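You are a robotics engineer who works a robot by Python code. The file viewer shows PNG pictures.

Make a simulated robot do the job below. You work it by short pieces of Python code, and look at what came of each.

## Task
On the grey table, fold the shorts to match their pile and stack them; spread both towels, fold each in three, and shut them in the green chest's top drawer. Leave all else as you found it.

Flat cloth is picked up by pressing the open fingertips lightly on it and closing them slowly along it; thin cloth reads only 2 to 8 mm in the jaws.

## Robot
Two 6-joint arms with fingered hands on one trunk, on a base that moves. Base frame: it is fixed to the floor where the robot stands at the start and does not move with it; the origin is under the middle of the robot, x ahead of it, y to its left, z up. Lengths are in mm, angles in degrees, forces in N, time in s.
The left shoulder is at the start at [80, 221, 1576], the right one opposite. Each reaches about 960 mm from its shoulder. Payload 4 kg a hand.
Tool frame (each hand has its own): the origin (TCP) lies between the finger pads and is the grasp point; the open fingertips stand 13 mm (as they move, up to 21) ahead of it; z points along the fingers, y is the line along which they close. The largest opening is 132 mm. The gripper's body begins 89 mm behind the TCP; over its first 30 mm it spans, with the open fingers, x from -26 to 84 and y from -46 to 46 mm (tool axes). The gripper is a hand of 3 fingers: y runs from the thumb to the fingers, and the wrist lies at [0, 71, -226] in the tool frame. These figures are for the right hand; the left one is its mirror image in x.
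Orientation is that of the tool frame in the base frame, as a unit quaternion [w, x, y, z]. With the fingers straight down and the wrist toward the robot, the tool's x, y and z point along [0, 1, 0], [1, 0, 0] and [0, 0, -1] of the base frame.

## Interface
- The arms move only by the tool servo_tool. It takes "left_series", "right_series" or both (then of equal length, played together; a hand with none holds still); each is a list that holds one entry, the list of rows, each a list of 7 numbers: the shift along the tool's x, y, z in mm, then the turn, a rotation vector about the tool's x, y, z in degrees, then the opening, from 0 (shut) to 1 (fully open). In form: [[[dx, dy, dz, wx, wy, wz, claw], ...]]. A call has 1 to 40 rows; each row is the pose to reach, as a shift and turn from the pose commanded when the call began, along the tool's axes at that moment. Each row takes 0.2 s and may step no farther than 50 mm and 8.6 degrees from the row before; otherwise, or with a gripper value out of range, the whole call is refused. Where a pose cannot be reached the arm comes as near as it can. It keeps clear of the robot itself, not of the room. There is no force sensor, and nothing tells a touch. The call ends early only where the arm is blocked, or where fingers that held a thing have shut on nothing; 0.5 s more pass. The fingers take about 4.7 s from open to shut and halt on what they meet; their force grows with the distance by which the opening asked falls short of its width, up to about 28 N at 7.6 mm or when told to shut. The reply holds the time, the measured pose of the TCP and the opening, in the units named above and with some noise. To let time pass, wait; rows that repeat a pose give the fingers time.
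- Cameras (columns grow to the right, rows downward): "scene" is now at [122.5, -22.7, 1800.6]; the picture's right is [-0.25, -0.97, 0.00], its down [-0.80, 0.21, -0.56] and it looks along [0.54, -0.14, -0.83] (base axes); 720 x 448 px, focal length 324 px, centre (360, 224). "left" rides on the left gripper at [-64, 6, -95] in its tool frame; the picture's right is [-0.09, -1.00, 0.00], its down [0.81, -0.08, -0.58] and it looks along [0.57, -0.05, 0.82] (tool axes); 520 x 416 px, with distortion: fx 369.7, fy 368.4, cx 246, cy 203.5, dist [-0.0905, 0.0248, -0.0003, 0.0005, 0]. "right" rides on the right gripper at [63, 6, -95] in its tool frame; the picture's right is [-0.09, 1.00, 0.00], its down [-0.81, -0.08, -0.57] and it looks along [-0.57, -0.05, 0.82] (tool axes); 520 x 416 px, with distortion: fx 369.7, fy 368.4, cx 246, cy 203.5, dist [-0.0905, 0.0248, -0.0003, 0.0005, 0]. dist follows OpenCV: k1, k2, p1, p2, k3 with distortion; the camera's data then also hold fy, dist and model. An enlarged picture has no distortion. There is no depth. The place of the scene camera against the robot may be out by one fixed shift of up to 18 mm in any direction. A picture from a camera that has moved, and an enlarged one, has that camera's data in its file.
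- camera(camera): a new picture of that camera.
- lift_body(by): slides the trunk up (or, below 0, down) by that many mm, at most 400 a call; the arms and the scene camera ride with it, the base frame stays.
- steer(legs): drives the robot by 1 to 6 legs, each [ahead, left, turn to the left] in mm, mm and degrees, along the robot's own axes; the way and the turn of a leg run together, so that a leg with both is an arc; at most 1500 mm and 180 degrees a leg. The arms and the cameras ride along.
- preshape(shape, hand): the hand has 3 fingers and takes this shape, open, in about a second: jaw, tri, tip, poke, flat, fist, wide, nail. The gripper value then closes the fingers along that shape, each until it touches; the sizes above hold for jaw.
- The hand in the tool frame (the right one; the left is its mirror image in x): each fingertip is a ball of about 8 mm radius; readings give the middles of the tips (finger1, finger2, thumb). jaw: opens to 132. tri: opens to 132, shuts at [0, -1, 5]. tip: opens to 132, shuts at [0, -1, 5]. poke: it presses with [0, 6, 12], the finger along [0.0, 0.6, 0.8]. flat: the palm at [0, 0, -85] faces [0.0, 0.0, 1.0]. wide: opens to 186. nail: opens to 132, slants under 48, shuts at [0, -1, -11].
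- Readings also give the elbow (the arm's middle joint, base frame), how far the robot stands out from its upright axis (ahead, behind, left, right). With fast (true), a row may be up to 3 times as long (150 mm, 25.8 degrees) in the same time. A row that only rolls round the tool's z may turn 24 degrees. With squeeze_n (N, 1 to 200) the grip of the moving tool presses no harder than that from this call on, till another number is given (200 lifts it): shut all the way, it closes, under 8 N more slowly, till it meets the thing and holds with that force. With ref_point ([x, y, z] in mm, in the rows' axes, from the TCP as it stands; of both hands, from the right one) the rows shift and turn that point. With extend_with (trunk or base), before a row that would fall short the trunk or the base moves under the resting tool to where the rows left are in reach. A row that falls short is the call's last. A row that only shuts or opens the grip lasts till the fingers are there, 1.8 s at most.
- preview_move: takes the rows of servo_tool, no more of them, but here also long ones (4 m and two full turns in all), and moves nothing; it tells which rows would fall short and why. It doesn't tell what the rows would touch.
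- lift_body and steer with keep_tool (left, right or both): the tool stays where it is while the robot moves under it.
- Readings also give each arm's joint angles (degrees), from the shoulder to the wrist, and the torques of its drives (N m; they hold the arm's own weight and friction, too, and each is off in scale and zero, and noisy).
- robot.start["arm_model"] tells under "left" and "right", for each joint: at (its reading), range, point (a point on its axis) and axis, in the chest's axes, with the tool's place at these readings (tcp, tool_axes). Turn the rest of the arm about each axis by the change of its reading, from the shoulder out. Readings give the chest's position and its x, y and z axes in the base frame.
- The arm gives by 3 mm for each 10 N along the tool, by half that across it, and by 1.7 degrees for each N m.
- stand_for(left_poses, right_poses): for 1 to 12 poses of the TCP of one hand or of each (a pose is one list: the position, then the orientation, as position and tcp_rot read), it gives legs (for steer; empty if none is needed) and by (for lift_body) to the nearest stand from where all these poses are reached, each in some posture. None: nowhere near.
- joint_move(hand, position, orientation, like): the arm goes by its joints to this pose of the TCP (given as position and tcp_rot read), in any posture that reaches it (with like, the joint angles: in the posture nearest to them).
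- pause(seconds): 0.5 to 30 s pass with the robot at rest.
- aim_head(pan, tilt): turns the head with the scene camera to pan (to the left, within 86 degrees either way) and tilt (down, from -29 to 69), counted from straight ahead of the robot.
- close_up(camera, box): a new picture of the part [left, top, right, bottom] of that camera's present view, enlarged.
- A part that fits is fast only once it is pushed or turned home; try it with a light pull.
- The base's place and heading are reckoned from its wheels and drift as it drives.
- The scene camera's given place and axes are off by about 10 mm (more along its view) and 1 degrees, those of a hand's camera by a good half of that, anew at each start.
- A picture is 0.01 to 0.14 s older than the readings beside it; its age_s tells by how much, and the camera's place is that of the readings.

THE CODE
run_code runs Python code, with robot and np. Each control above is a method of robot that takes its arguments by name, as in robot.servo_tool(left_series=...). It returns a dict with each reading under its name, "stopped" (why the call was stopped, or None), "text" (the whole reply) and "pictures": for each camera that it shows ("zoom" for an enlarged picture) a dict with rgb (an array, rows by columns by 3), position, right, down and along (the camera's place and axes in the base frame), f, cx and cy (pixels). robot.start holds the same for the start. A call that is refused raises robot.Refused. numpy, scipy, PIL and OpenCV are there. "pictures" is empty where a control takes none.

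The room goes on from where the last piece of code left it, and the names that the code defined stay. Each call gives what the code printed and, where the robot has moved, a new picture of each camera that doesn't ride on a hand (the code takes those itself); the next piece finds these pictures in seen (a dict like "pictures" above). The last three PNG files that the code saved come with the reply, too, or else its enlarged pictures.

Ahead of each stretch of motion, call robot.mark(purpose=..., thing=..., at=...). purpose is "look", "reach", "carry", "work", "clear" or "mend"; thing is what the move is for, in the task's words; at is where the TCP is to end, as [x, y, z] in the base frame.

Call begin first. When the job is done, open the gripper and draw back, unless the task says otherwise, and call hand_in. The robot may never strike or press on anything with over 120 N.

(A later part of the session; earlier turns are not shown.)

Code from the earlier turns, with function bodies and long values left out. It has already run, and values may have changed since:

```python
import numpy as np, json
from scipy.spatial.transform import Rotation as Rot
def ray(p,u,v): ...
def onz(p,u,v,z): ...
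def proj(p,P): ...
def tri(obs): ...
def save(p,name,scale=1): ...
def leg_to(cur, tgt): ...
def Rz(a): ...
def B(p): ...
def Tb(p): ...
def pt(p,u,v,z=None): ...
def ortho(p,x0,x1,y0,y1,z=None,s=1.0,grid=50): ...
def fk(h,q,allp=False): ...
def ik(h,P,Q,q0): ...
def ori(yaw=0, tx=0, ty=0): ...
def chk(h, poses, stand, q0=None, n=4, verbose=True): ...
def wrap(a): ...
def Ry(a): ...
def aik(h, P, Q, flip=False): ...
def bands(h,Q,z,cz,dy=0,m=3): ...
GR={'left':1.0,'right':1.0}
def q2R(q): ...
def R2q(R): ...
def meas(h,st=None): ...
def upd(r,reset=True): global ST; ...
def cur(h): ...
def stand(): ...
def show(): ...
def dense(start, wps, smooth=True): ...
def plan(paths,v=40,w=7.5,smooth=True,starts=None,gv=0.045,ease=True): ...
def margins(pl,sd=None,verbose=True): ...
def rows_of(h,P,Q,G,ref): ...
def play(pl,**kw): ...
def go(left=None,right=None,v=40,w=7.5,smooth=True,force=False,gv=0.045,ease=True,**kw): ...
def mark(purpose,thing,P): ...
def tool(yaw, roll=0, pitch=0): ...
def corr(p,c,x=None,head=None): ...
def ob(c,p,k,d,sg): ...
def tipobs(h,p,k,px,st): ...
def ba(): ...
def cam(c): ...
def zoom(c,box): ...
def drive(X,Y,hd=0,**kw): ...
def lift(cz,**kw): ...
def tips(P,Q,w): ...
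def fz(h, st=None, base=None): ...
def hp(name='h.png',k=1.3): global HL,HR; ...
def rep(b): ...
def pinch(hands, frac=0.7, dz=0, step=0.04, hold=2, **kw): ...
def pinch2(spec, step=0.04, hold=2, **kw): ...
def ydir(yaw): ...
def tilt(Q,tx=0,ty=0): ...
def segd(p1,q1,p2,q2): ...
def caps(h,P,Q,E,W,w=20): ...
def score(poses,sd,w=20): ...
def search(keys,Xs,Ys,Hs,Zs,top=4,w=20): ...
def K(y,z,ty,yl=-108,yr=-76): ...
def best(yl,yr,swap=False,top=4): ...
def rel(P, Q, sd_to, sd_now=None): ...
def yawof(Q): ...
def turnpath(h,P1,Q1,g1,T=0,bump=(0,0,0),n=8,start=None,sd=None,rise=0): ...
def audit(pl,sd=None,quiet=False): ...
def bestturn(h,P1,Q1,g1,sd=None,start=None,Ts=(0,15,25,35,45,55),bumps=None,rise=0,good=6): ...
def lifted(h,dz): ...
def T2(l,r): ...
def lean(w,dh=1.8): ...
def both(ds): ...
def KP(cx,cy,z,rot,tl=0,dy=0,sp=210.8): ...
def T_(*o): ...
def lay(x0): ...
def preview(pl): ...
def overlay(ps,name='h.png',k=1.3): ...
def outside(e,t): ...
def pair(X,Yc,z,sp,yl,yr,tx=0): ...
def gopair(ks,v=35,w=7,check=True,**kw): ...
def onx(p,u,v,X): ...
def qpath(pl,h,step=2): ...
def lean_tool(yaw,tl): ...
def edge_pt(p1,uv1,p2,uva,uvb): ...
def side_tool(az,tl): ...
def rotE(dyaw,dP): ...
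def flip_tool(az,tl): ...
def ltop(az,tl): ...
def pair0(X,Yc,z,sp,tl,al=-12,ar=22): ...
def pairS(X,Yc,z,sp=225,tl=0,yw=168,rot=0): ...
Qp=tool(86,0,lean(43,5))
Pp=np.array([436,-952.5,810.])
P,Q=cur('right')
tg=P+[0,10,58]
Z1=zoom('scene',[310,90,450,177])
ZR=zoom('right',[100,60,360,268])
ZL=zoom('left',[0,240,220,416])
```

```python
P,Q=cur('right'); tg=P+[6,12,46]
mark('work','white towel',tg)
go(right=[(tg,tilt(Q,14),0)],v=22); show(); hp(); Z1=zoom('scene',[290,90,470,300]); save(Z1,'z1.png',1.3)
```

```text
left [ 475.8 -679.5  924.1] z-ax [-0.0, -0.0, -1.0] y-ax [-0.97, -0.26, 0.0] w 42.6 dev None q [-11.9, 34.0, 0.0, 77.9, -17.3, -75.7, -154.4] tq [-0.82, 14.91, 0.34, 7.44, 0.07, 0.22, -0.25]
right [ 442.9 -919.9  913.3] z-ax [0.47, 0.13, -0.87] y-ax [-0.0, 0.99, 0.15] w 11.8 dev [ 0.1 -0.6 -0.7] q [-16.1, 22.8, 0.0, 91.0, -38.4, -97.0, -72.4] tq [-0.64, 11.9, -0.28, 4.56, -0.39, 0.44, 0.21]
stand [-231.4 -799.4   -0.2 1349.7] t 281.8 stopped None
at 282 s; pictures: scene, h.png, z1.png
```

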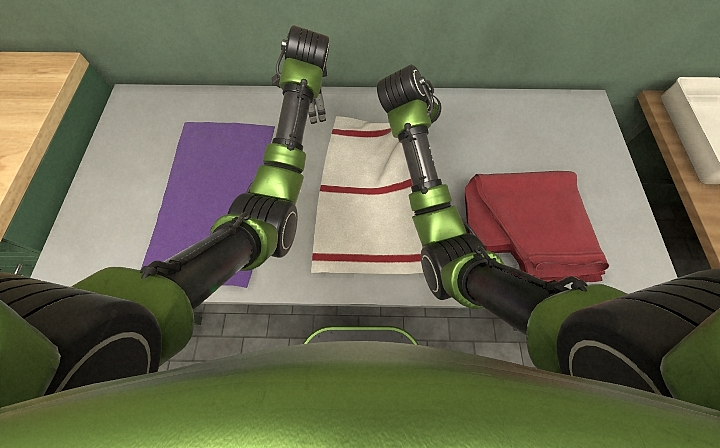

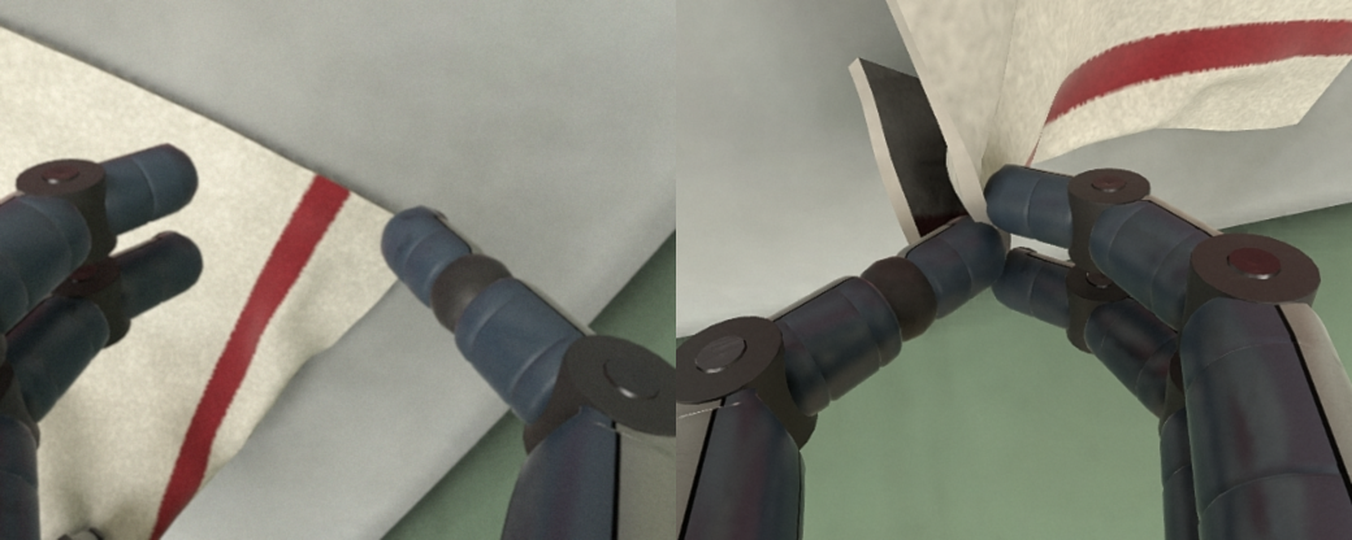

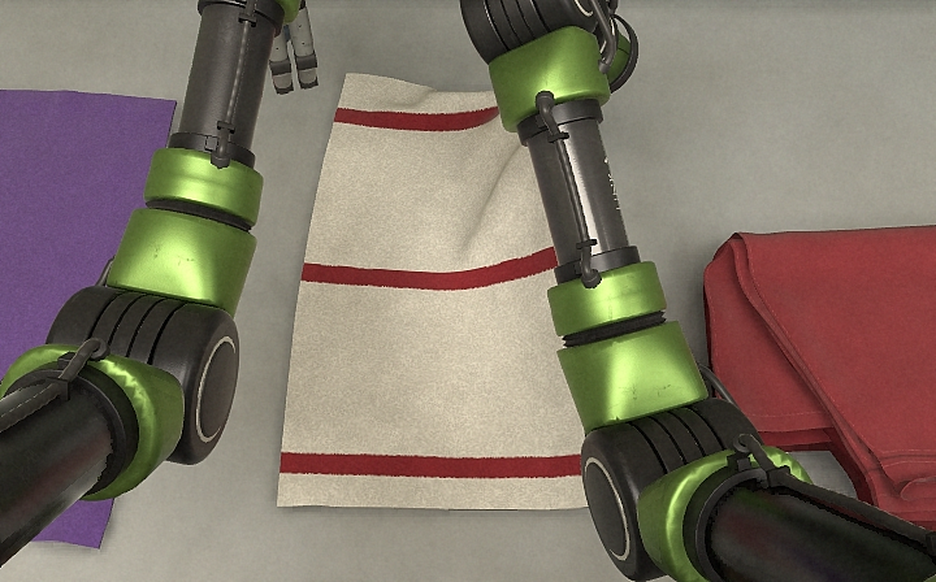

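```python
print([pt(HR,(855-676)/1.3,62/1.3,z).round(0).tolist() for z in (803,820,835)])
P,Q=cur('right'); Q0=tilt(Q,-28)
path=[((445,-929,893),Q,0),((412,-935,868),Q,0),((378,-938,836),tilt(Q0,18),0)]
pl=plan({'right':path},v=24); o=audit(pl); margins(pl)
mark('work','white towel',path[-1][0])
play(pl); show(); hp(); Z1=zoom('scene',[290,90,470,300]); save(Z1,'z1.png',1.3)
```

```text
[[468.0, -957.0, 803.0], [455.0, -953.0, 820.0], [443.0, -950.0, 835.0]]
7 rows: joint 16.7@6 arms 73@0 body 76@3 lowest housing 888
right 7 rows; min margin 16.7 at row 6 [ 378. -938.  836.] [-15.  16.  90. -36. -98. -74.] end q [-15.  16.  90. -36. -98. -74.] 
left [ 475.7 -679.5  924.1] z-ax [-0.0, -0.0, -1.0] y-ax [-0.97, -0.25, 0.0] w 42.6 dev None q [-11.9, 34.0, 0.0, 77.9, -17.3, -75.7, -154.4] tq [-0.84, 14.82, 0.29, 7.42, 0.09, 0.22, -0.25]
right [ 377.  -938.5  835.4] z-ax [0.32, 0.13, -0.94] y-ax [0.02, 0.99, 0.15] w 11.8 dev [-1.  -0.5 -0.6] q [-14.9, 15.5, 0.0, 91.0, -35.7, -98.5, -73.8] tq [-0.19, 9.74, -0.51, 5.26, -0.26, 0.18, 0.19]
stand [-231.6 -799.3   -0.2 1349.7] t 285.0 stopped None
at 285 s; pictures: scene, h.png, z1.png
```

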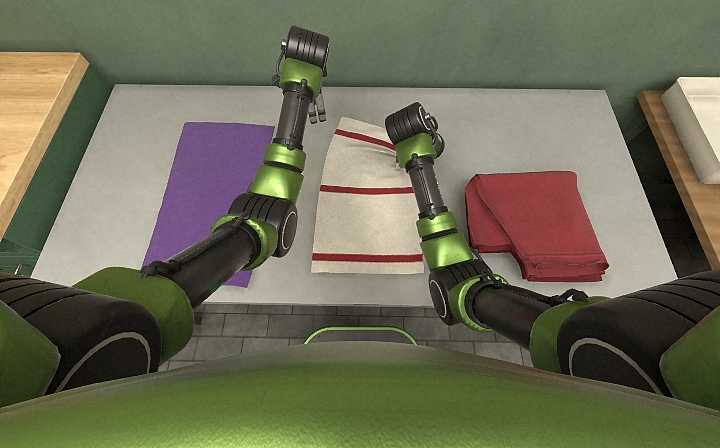

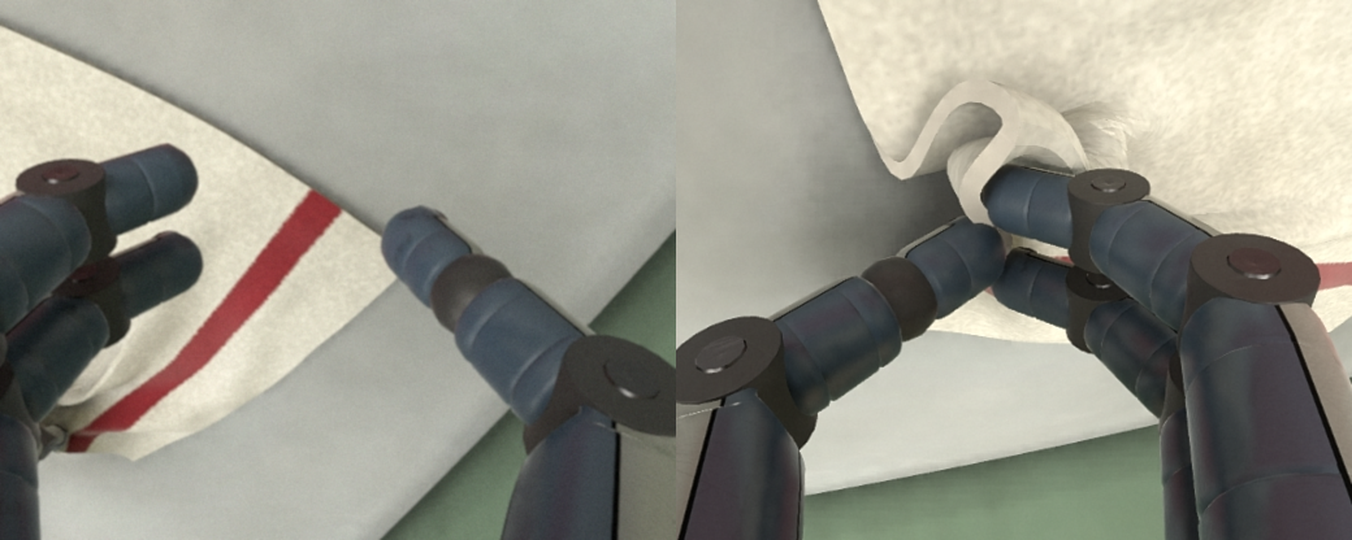

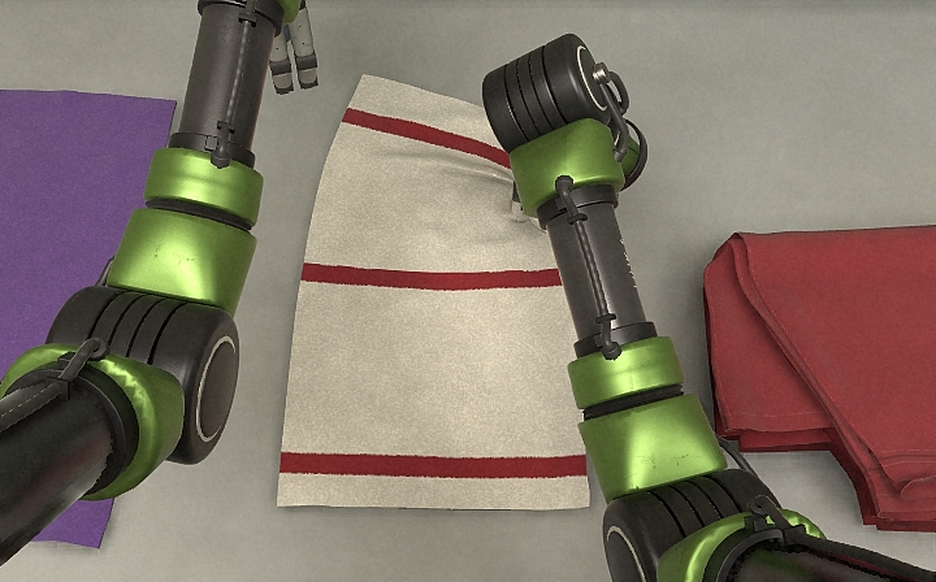

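```python
print('near right',pt(Z1,590/1.3,507/1.3,805),'near left',pt(Z1,277/1.3,506/1.3,805))
path=[((382,-938,822),tilt(Q0,12),0),((420,-939,820),tilt(Q0,8),0),((460,-940,819),tilt(Q0,4),0)]
mark('work','white towel',path[-1][0])
go(right=path,v=22); show(); hp(); Z1=zoom('scene',[290,90,470,300]); save(Z1,'z1.png',1.3)
```

```text
near right [  66.2 -958.5  805. ] near left [  67.1 -678.3  805. ]
left [ 475.8 -679.6  924.1] z-ax [-0.0, -0.0, -1.0] y-ax [-0.97, -0.25, 0.0] w 42.6 dev None q [-11.9, 33.9, 0.0, 78.0, -17.3, -75.7, -154.4] tq [-0.67, 15.14, 0.34, 7.13, 0.09, 0.29, -0.24]
right [ 459.4 -940.4  819. ] z-ax [0.08, 0.13, -0.99] y-ax [0.06, 0.99, 0.14] w 11.8 dev [-0.6 -0.4  0. ] q [-11.4, 39.3, 0.0, 52.0, -32.2, -95.7, -75.5] tq [-0.21, 14.82, 0.1, 4.84, -0.24, -0.04, 0.09]
stand [-231.1 -799.3   -0.2 1349.7] t 286.8 stopped None
at 287 s; pictures: scene, h.png, z1.png
```

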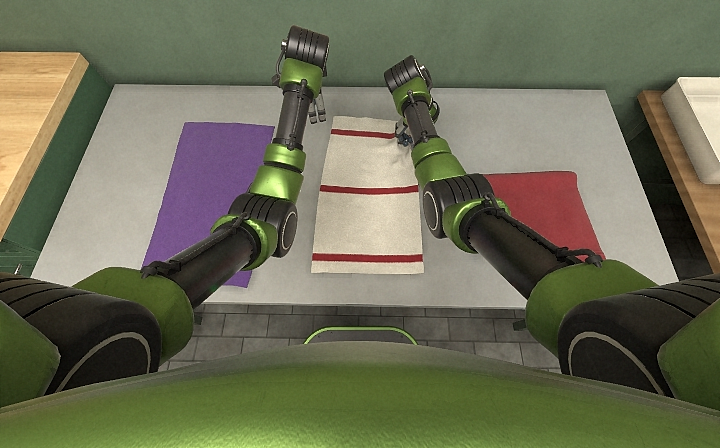

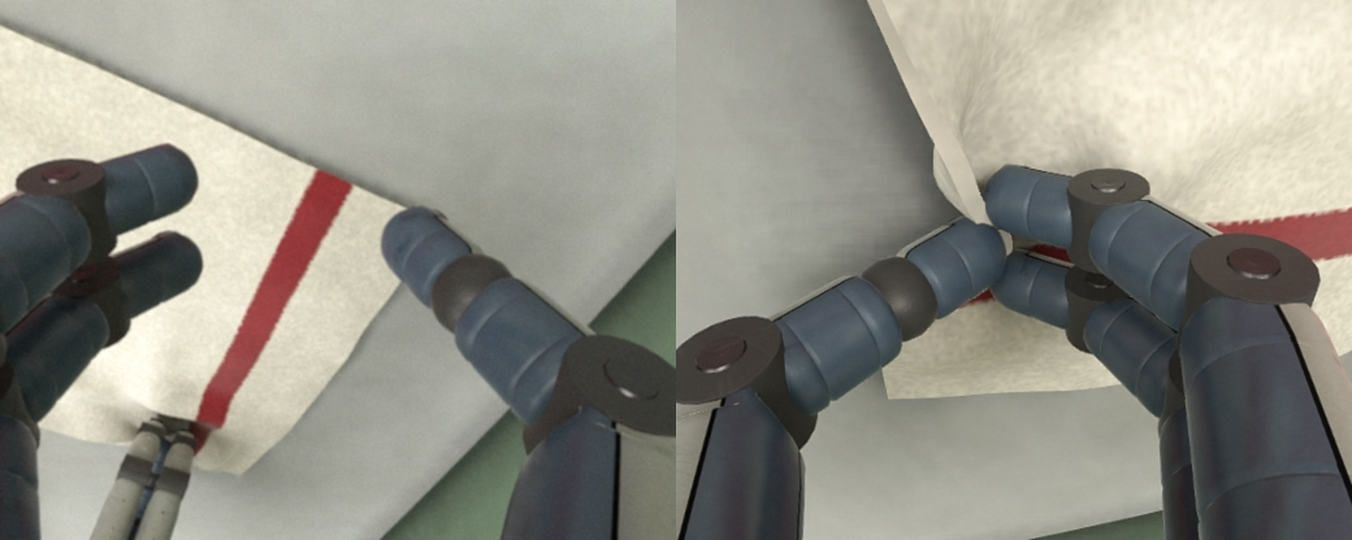

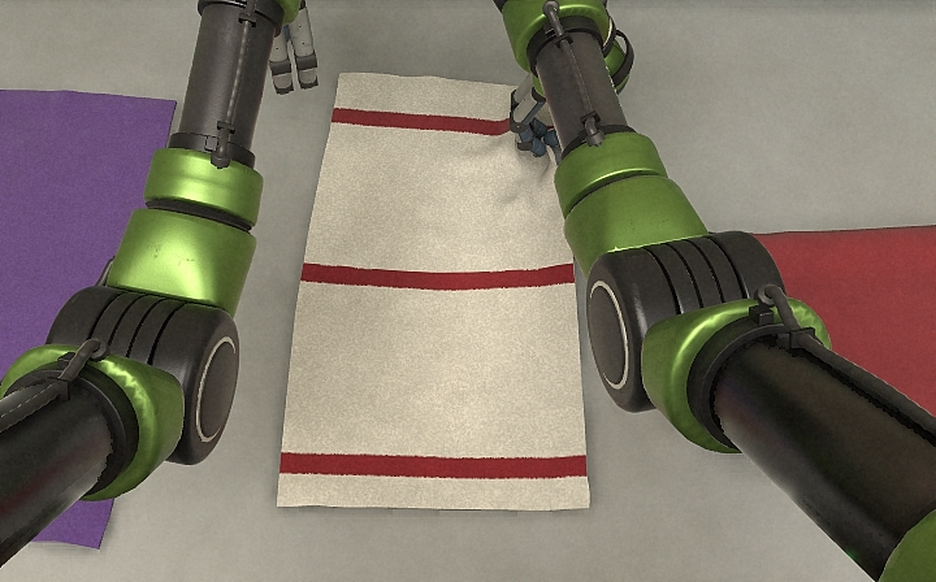

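```python
P,Q=cur('right')
mark('clear','white towel',P+[0,-20,30])
kA=pairS(500,-835,905,sp=225,rot=-2)
wr=[(P+[0,-14,1],Q,0.24),(P+[2,-20,34],Q,0.33)]
st=(wr[-1][0],Q,0.33)
wr2=turnpath('right',*kA['right'],0.33,0,(0,0,0),n=4,start=st,rise=10)
pl1=plan({'right':wr},v=25); 
Pl,Ql=cur('left')
wl2=turnpath('left',*kA['left'],0.33,0,(0,0,0),n=4)
pl2=plan({'left':wl2,'right':wr2},v=35,w=8,starts={'left':(Pl,Ql,GR['left']),'right':st}); audit(pl2); margins(pl2)
pl=plan({'left':[(Pl,Ql,0.33)]*2+wl2,'right':wr+wr2},v=[25,25,35,35,35,35],w=8); o=audit(pl)
assert o[:,0].min()>2 and o[:,1].min()>5
mark('reach','white towel',kA['right'][0])
play(pl); show(); hp(); Z1=zoom('scene',[290,90,470,300]); save(Z1,'z1.png',1.3)
save(np.hstack([ortho(HL,400,640,-1020,-660,z=805,s=2),ortho(HR,400,640,-1020,-660,z=805,s=2)]),'o.png')
```

```text
12 rows: joint 15.4@11 arms 70@8 body 152@0 lowest housing 913
left 12 rows; min margin 17.7 at row 0 [ 476.7 -680.9  923.5] [ -12.   34.   76.  -17.  -75. -154.] end q [ -15.   40.   64.  -17.  -67. -154.] 
right 12 rows; min margin 15.4 at row 11 [ 496.1 -947.4  905. ] [  -9.   36.   70.  -15.  -69. -157.] end q [  -9.   36.   70.  -15.  -69. -157.] 
19 rows: joint 15.4@18 arms 70@15 body 152@0 lowest housing 876
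left [ 503.8 -722.   905.2] z-ax [0.0, 0.0, -1.0] y-ax [-0.98, -0.18, -0.0] w 42.6 dev [-0.1  0.6  0.2] q [-14.9, 39.0, 0.0, 65.9, -17.3, -68.3, -153.6] tq [-0.41, 15.45, 0.24, 7.85, 0.13, 0.14, -0.31]
right [ 495.2 -948.4  904.8] z-ax [0.01, 0.0, -1.0] y-ax [-0.97, 0.24, -0.01] w 42.9 dev [-0.8 -0.9 -0.2] q [-8.8, 35.1, 0.0, 72.6, -15.4, -70.1, -156.7] tq [0.07, 13.88, -0.35, 5.08, -0.12, 0.35, 0.21]
stand [-230.8 -799.5   -0.2 1349.7] t 291.8 stopped None
at 292 s; pictures: scene, h.png, z1.png, o.png
```

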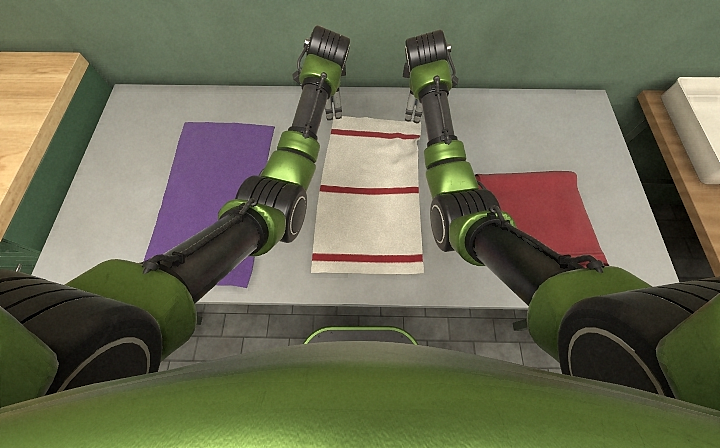

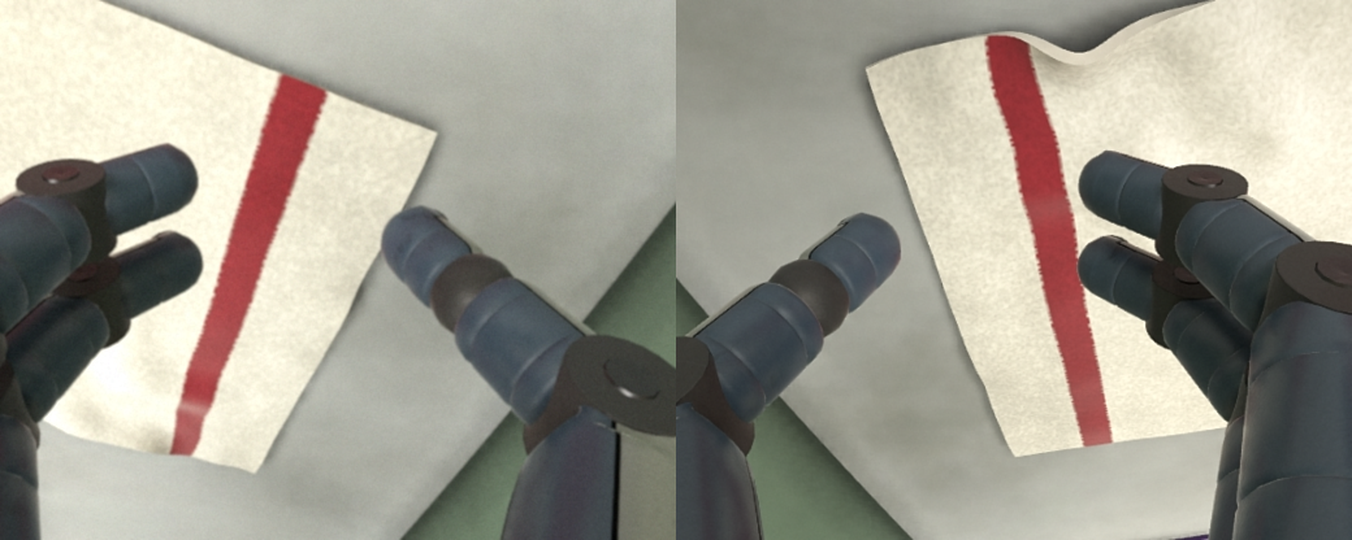

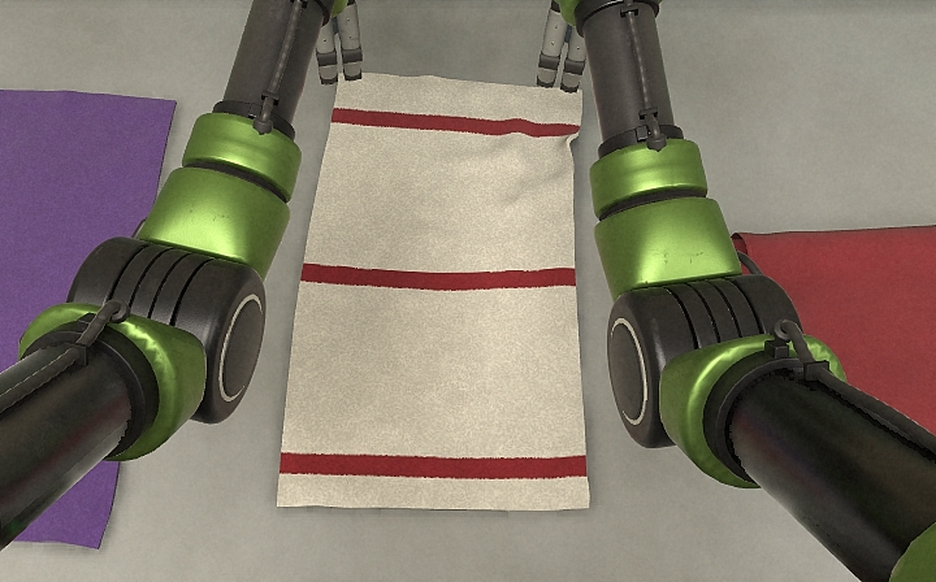

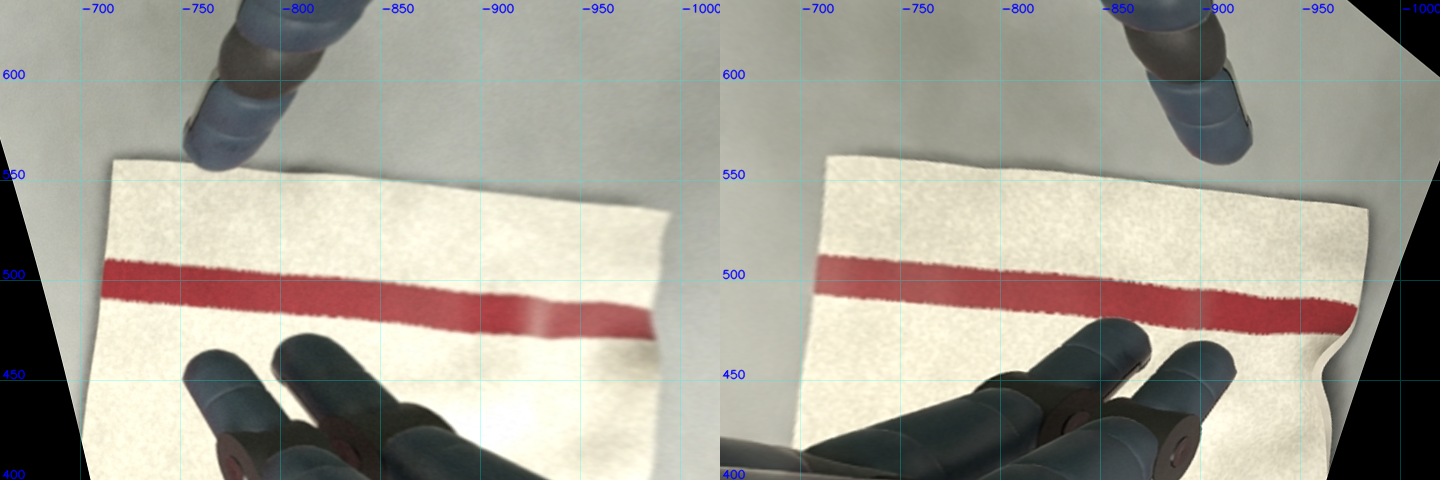

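```python
save(ortho(Z1,0,620,-1030,-620,z=805,s=1.6),'o.png')
print('FL',pt(HL,437/1.3,131/1.3,805),pt(HR,(1014-676)/1.3,457/1.3,805),'FR',pt(HR,(867-676)/1.3,68/1.3,805),pt(HL,258/1.3,473/1.3,805),pt(Z1,582/1.3,91/1.3,805))
print(T_((HL,437/1.3,131/1.3),(HR,(1014-676)/1.3,457/1.3)),T_((HR,(867-676)/1.3,68/1.3),(HL,258/1.3,473/1.3)))
```

```text
FL [ 559.7 -715.7  805. ] [ 562.7 -714.6  805. ] FR [ 535.  -983.7  805. ] [ 535.9 -992.4  805. ] [ 537.8 -986.9  805. ]
(array([ 561. , -715.8,  805.4]), [1.4, 1.4]) (array([ 534.2, -984.2,  809.6]), [0.7, 0.7])
at 292 s; pictures: o.png
```

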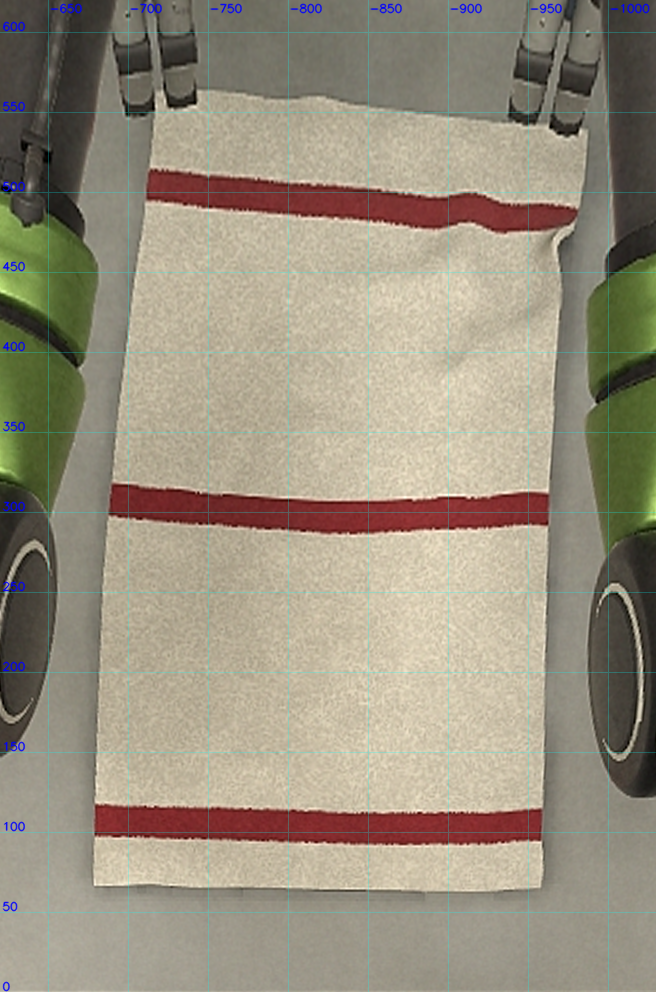

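```python
def edgepose(E,yaw,outer,z=810,out=11.5):
    # E: point on the edge; outer: 'thumb' or 'fingers'
    y=ydir(yaw); dh=5 if outer=='thumb' else -2
    P=np.array([E[0],E[1],z],float)+(y*(30.5-out) if outer=='thumb' else -y*(29.5-out))
    return P,tool(yaw,0,lean(43,dh))
eL=edgepose((559,-738),-172,'thumb'); eR=edgepose((537.5,-962),165,'thumb'); print(eL[0],eR[0])
mark('reach','white towel',eR[0])
gopair([{'left':(eL[0]+[-2,0,28],eL[1]),'right':(eR[0]+[-2,0,28],eR[1]),'g':0.33},{'left':eL,'right':eR,'g':0.33}],v=[30,14]); show()
mark('work','white towel',eR[0]+11*ydir(165))
pinch2({h:dict(frac=0.6,dh=5,dz=0) for h in('left','right')}); show(); hp()
```

```text
[ 540.2 -740.6  810. ] [ 519.1 -957.1  810. ]
7 rows: joint -13.3@6 arms -99@3 body -99@3 lowest housing 868
Traceback (most recent call last):
  File "code133", line 8, in <module>
    gopair([{'left':(eL[0]+[-2,0,28],eL[1]),'right':(eR[0]+[-2,0,28],eR[1]),'g':0.33},{'left':eL,'right':eR,'g':0.33}],v=[30,14]); show()
    ~~~~~~^^^^^^^^^^^^^^^^^^^^^^^^^^^^^^^^^^^^^^^^^^^^^^^^^^^^^^^^^^^^^^^^^^^^^^^^^^^^^^^^^^^^^^^^^^^^^^^^^^^^^^^^^^^^^^^^^^^^^^^
  File "code76", line 5, in gopair
    if check: assert o[:,0].min()>0 and o[:,1].min()>0 and o[:,2].min()>-5,'limits'
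                     ^^^^^^^^^^^^^^^^^^^^^^^^^^^^^^^^^^^^^^^^^^^^^^^^^^^^^
AssertionError: limits
at 292 s; pictures: none, as the robot has not moved
```

```python
def pk(k,p): return {h:(k[h][0],k[h][1]@Rot.from_rotvec([-np.radians(p),0,0]).as_matrix()) for h in('left','right')}
keys={'far':{'left':eL,'right':eR},'farc':pk({'left':(eL[0]+11*ydir(-172),eL[1]),'right':(eR[0]+11*ydir(165),eR[1])},2.7),
'top':pairS(410,-832,925,215,tl=20,rot=-2),'end1':pairS(280,-821,830,215,tl=45,rot=-1.5),'end1b':pairS(215,-821,850,215,tl=45,rot=-1.5),
'near':pairS(80,-816,812,225,tl=2),'nearup':pairS(90,-816,900,225,tl=5),'top2':pairS(230,-818,935,225,tl=-8),'end2':pairS(370,-822,840,225,tl=-35),'end2b':pairS(430,-822,860,225,tl=-35)}
sd0=stand()
for X,Z in [(-231,1350),(-231,1330),(-231,1310),(-231,1290),(-231,1260),(-210,1350),(-210,1330)]:
    print(X,Z,{n:tuple(int(x) for x in score(k,(X,sd0[1],0,Z),30)[:3:2]) for n,k in keys.items()})
```

```text
-231 1350 {'far': (-14, -99), 'farc': (-13, -99), 'top': (21, 60), 'end1': (38, 22), 'end1b': (29, 18), 'near': (16, 18), 'nearup': (3, 17), 'top2': (13, 39), 'end2': (10, 169), 'end2b': (-4, -99)}
-231 1330 {'far': (-6, -99), 'farc': (-5, -99), 'top': (19, 63), 'end1': (34, 22), 'end1b': (25, 18), 'near': (13, 18), 'nearup': (1, 15), 'top2': (10, 42), 'end2': (10, 168), 'end2b': (10, 229)}
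-231 1310 {'far': (7, 200), 'farc': (9, 199), 'top': (18, 67), 'end1': (31, 22), 'end1b': (22, 18), 'near': (10, 18), 'nearup': (-1, 14), 'top2': (7, 47), 'end2': (9, 169), 'end2b': (10, 223)}
-231 1290 {'far': (16, 199), 'farc': (16, 199), 'top': (17, 71), 'end1': (28, 22), 'end1b': (18, 18), 'near': (7, 18), 'nearup': (-3, 12), 'top2': (4, 52), 'end2': (9, 170), 'end2b': (9, 220)}
-231 1260 {'far': (15, 200), 'farc': (14, 200), 'top': (15, 79), 'end1': (23, 22), 'end1b': (14, 17), 'near': (3, 16), 'nearup': (-7, 10), 'top2': (0, 63), 'end2': (8, 173), 'end2b': (9, 220)}
-210 1350 {'far': (12, 184), 'farc': (13, 183), 'top': (21, 50), 'end1': (36, 19), 'end1b': (27, 5), 'near': (14, 2), 'nearup': (1, 2), 'top2': (12, 33), 'end2': (10, 151), 'end2b': (10, 206)}
-210 1330 {'far': (17, 182), 'farc': (17, 182), 'top': (20, 53), 'end1': (32, 19), 'end1b': (24, 5), 'near': (11, 2), 'nearup': (0, 2), 'top2': (9, 36), 'end2': (10, 152), 'end2b': (10, 203)}
at 292 s; pictures: none, as the robot has not moved
```

```python
mark('reach','white towel',eR[0])
lift(1302)
gopair([{'left':(eL[0]+[-4,0,22],eL[1]),'right':(eR[0]+[-4,0,22],eR[1]),'g':0.33},{'left':eL,'right':eR,'g':0.33}],v=[25,14]); show()
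mark('work','white towel',eR[0]+11*ydir(165))
pinch2({h:dict(frac=0.6,dh=5,dz=0) for h in('left','right')}); show(); hp()
```

```text
lift None [-231.  -799.6   -0.2 1302.4]
5 rows: joint 13.8@4 arms 71@1 body 171@0 lowest housing 868
left [ 542.8 -740.5  815.8] z-ax [-0.07, -0.01, -1.0] y-ax [-0.99, -0.13, 0.08] w 42.6 dev [2.6 0.2 5.8] q [-14.7, 55.5, 0.0, 28.3, -16.6, -51.3, -150.9] tq [-3.32, 12.57, 0.29, 2.36, 0.88, 0.06, 0.12]
right [ 520.2 -957.4  816.4] z-ax [-0.07, 0.01, -1.0] y-ax [-0.96, 0.25, 0.07] w 42.9 dev [ 1.1 -0.3  6.4] q [-7.1, 43.2, 0.0, 51.8, -14.6, -62.0, -155.1] tq [-1.78, 10.7, 0.0, 2.07, 0.46, 0.13, 0.29]
stand [-234.8 -799.3   -0.2 1302.9] t 294.5 stopped None
left [ 532.4 -742.6  814. ] z-ax [-0.13, -0.02, -0.99] y-ax [-0.98, -0.13, 0.13] w 12.9 dev [ 3.3 -0.4  4. ] q [-14.6, 55.1, 0.0, 29.4, -14.5, -54.5, -152.3] tq [-0.98, 12.81, 0.32, 2.58, 0.31, -0.59, -0.31]
right [ 510.4 -954.4  813.7] z-ax [-0.12, 0.03, -0.99] y-ax [-0.96, 0.26, 0.13] w 16.0 dev [ 2.1 -0.2  3.7] q [-7.1, 43.3, 0.0, 51.9, -13.0, -64.9, -155.6] tq [0.11, 11.72, -0.97, 2.74, 0.02, -0.31, 0.09]
stand [-232.5 -799.7   -0.2 1302.6] t 297.0 stopped None
at 297 s; pictures: scene, h.png
```

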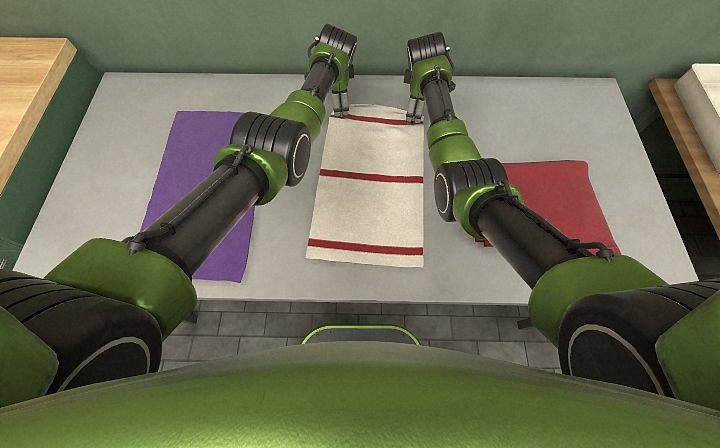

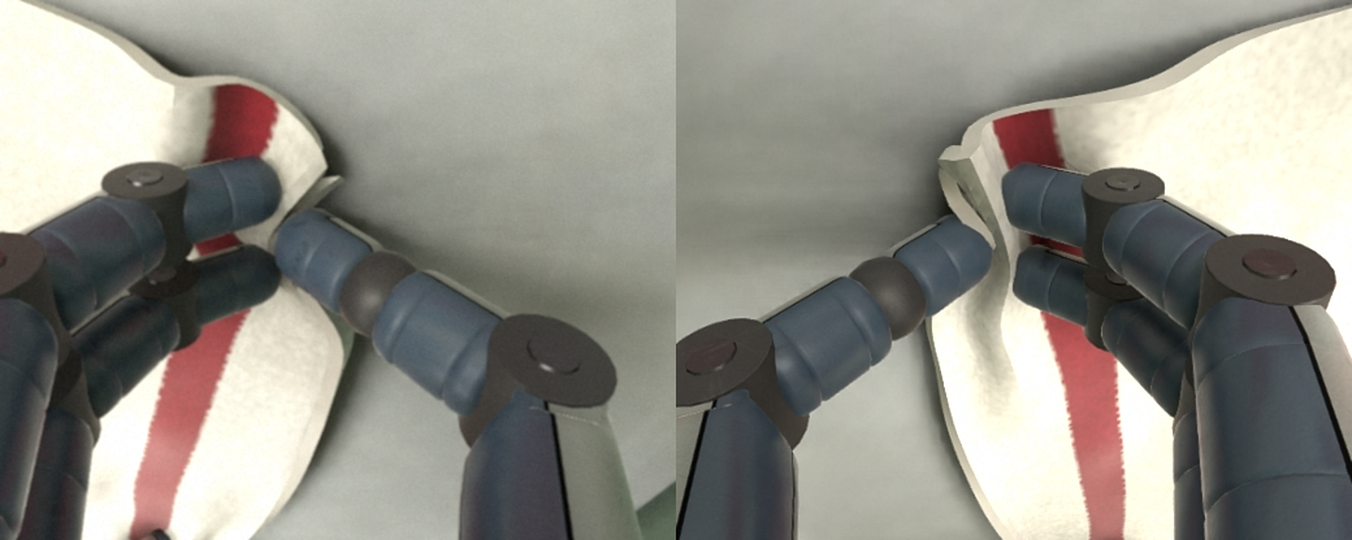

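```python
ks=[pairS(506,-846,850,215,-2,rot=-5),pairS(466,-840,893,216,8,rot=-4),pairS(410,-833,910,217,20,rot=-3),pairS(350,-826,888,218,34,rot=-2),pairS(306,-822,852,218,43,rot=-1.5),pairS(292,-821,832,218,45,rot=-1.5)]
for k in ks: k['g']=0
mark('work','white towel',ks[-1]['right'][0])
gopair(ks,v=[24,28,30,30,26,18]); show(); hp(); Z1=zoom('scene',[270,120,470,290]); save(Z1,'z1.png',1.3)
save(ortho(Z1,0,500,-1030,-620,z=808,s=1.8),'o.png')
```

```text
14 rows: joint 16.6@3 arms 62@2 body 24@13 lowest housing 861
left [ 294.3 -711.1  831.5] z-ax [0.7, -0.02, -0.71] y-ax [-0.7, -0.18, -0.69] w 5.3 dev [-0.6  1.  -0.5] q [-30.2, -15.8, 0.0, 114.1, -69.8, -38.7, -102.6] tq [-1.26, 3.07, 0.3, 8.32, -0.21, 0.02, -0.25]
right [ 288.2 -930.2  832.6] z-ax [0.7, -0.01, -0.71] y-ax [-0.69, 0.22, -0.69] w 13.7 dev [-0.9 -0.2  0.6] q [-24.9, -18.7, 0.0, 116.6, -68.7, -36.5, -103.5] tq [-0.14, 2.39, -0.26, 5.4, -0.33, 0.24, 0.16]
stand [-234.4 -799.4   -0.2 1302.5] t 300.4 stopped None
at 300 s; pictures: scene, h.png, z1.png, o.png
```

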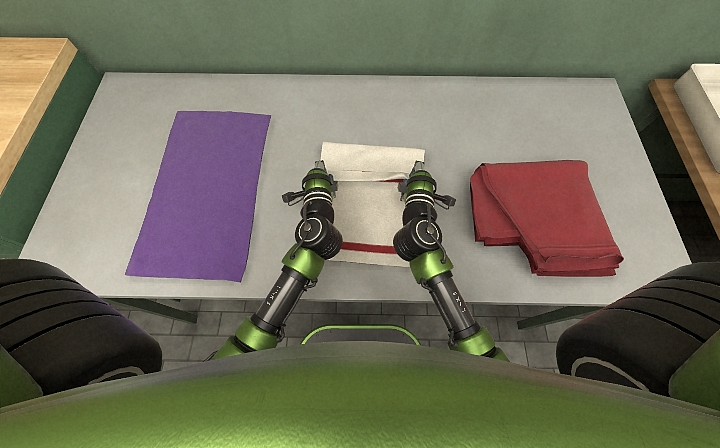

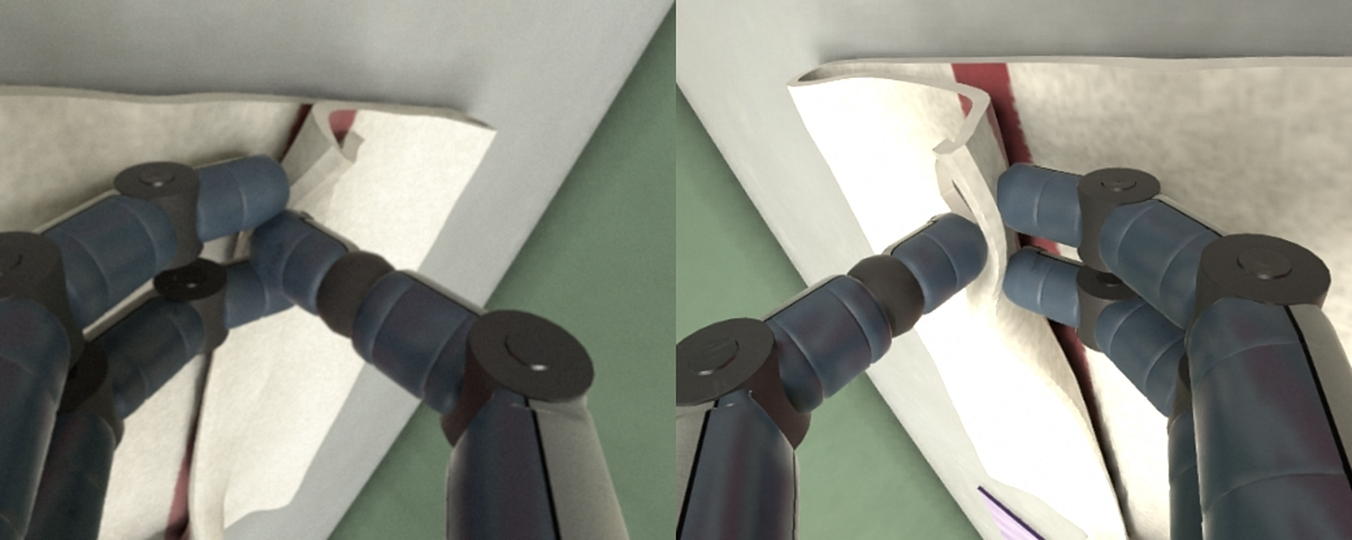

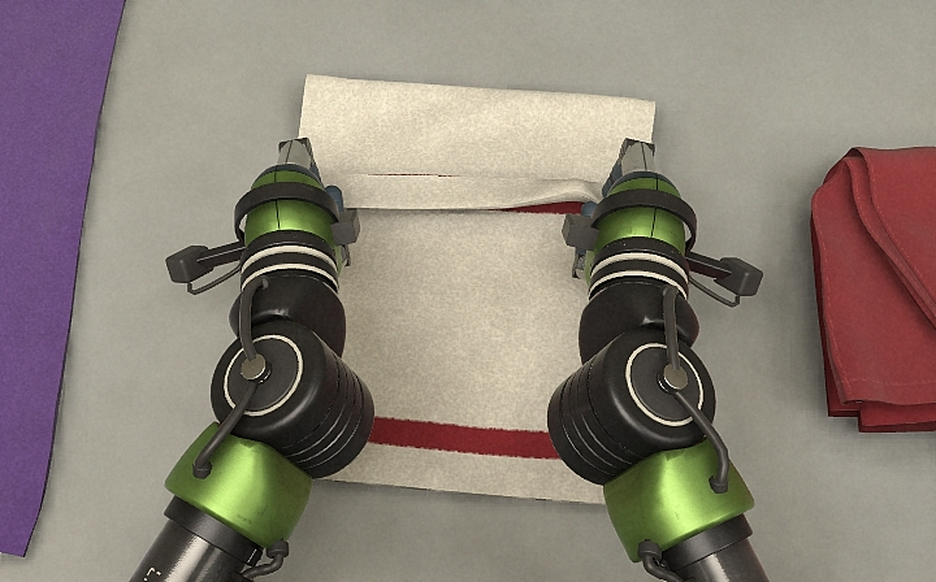

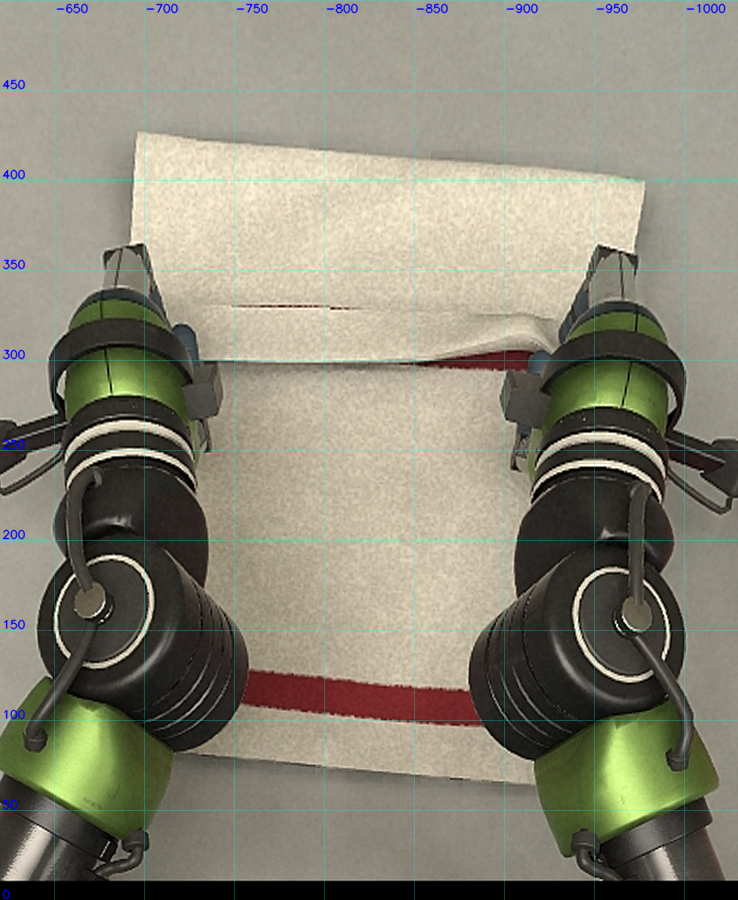

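```python
def G(k,g): k=dict(k); k['g']=g; return k
ks=[G(pairS(286,-821,835,218,36,rot=-2.5),0.13),G(pairS(266,-820,834,218,12,rot=-4),0.24),G(pairS(226,-817,833,220,5,rot=-5),0.28),G(pairS(165,-815,858,224,10,rot=-5),0.33),G(pairS(110,-814,880,228,14,rot=-5),0.33)]
mark('clear','white towel',ks[-1]['right'][0])
gopair(ks,v=[24,24,24,30,30]); show(); hp(); Z1=zoom('scene',[270,120,470,290]); save(Z1,'z1.png',1.3)
save(np.hstack([ortho(HL,0,450,-1020,-640,z=806,s=1.7),ortho(HR,0,450,-1020,-640,z=806,s=1.7)]),'o.png')
```

```text
14 rows: joint 1.5@13 arms 64@5 body 13@13 lowest housing 862
left [ 119.6 -698.9  879.2] z-ax [0.24, -0.02, -0.97] y-ax [-0.97, -0.12, -0.23] w 42.6 dev [-0.4  1.5 -0.8] q [-38.9, -24.1, 0.0, 144.0, -34.2, -77.8, -139.1] tq [-1.27, 1.22, 0.28, 6.83, -0.14, 0.35, -0.19]
right [ 100.1 -927.5  880.4] z-ax [0.23, -0.02, -0.97] y-ax [-0.93, 0.28, -0.23] w 41.4 dev [-0.   0.   0.4] q [-40.9, -27.2, 0.0, 146.0, -41.7, -83.4, -130.3] tq [-0.23, 0.51, -0.43, 4.99, -0.44, 0.53, 0.16]
stand [-235.  -799.4   -0.2 1302.4] t 304.4 stopped None
at 304 s; pictures: scene, h.png, z1.png, o.png
```

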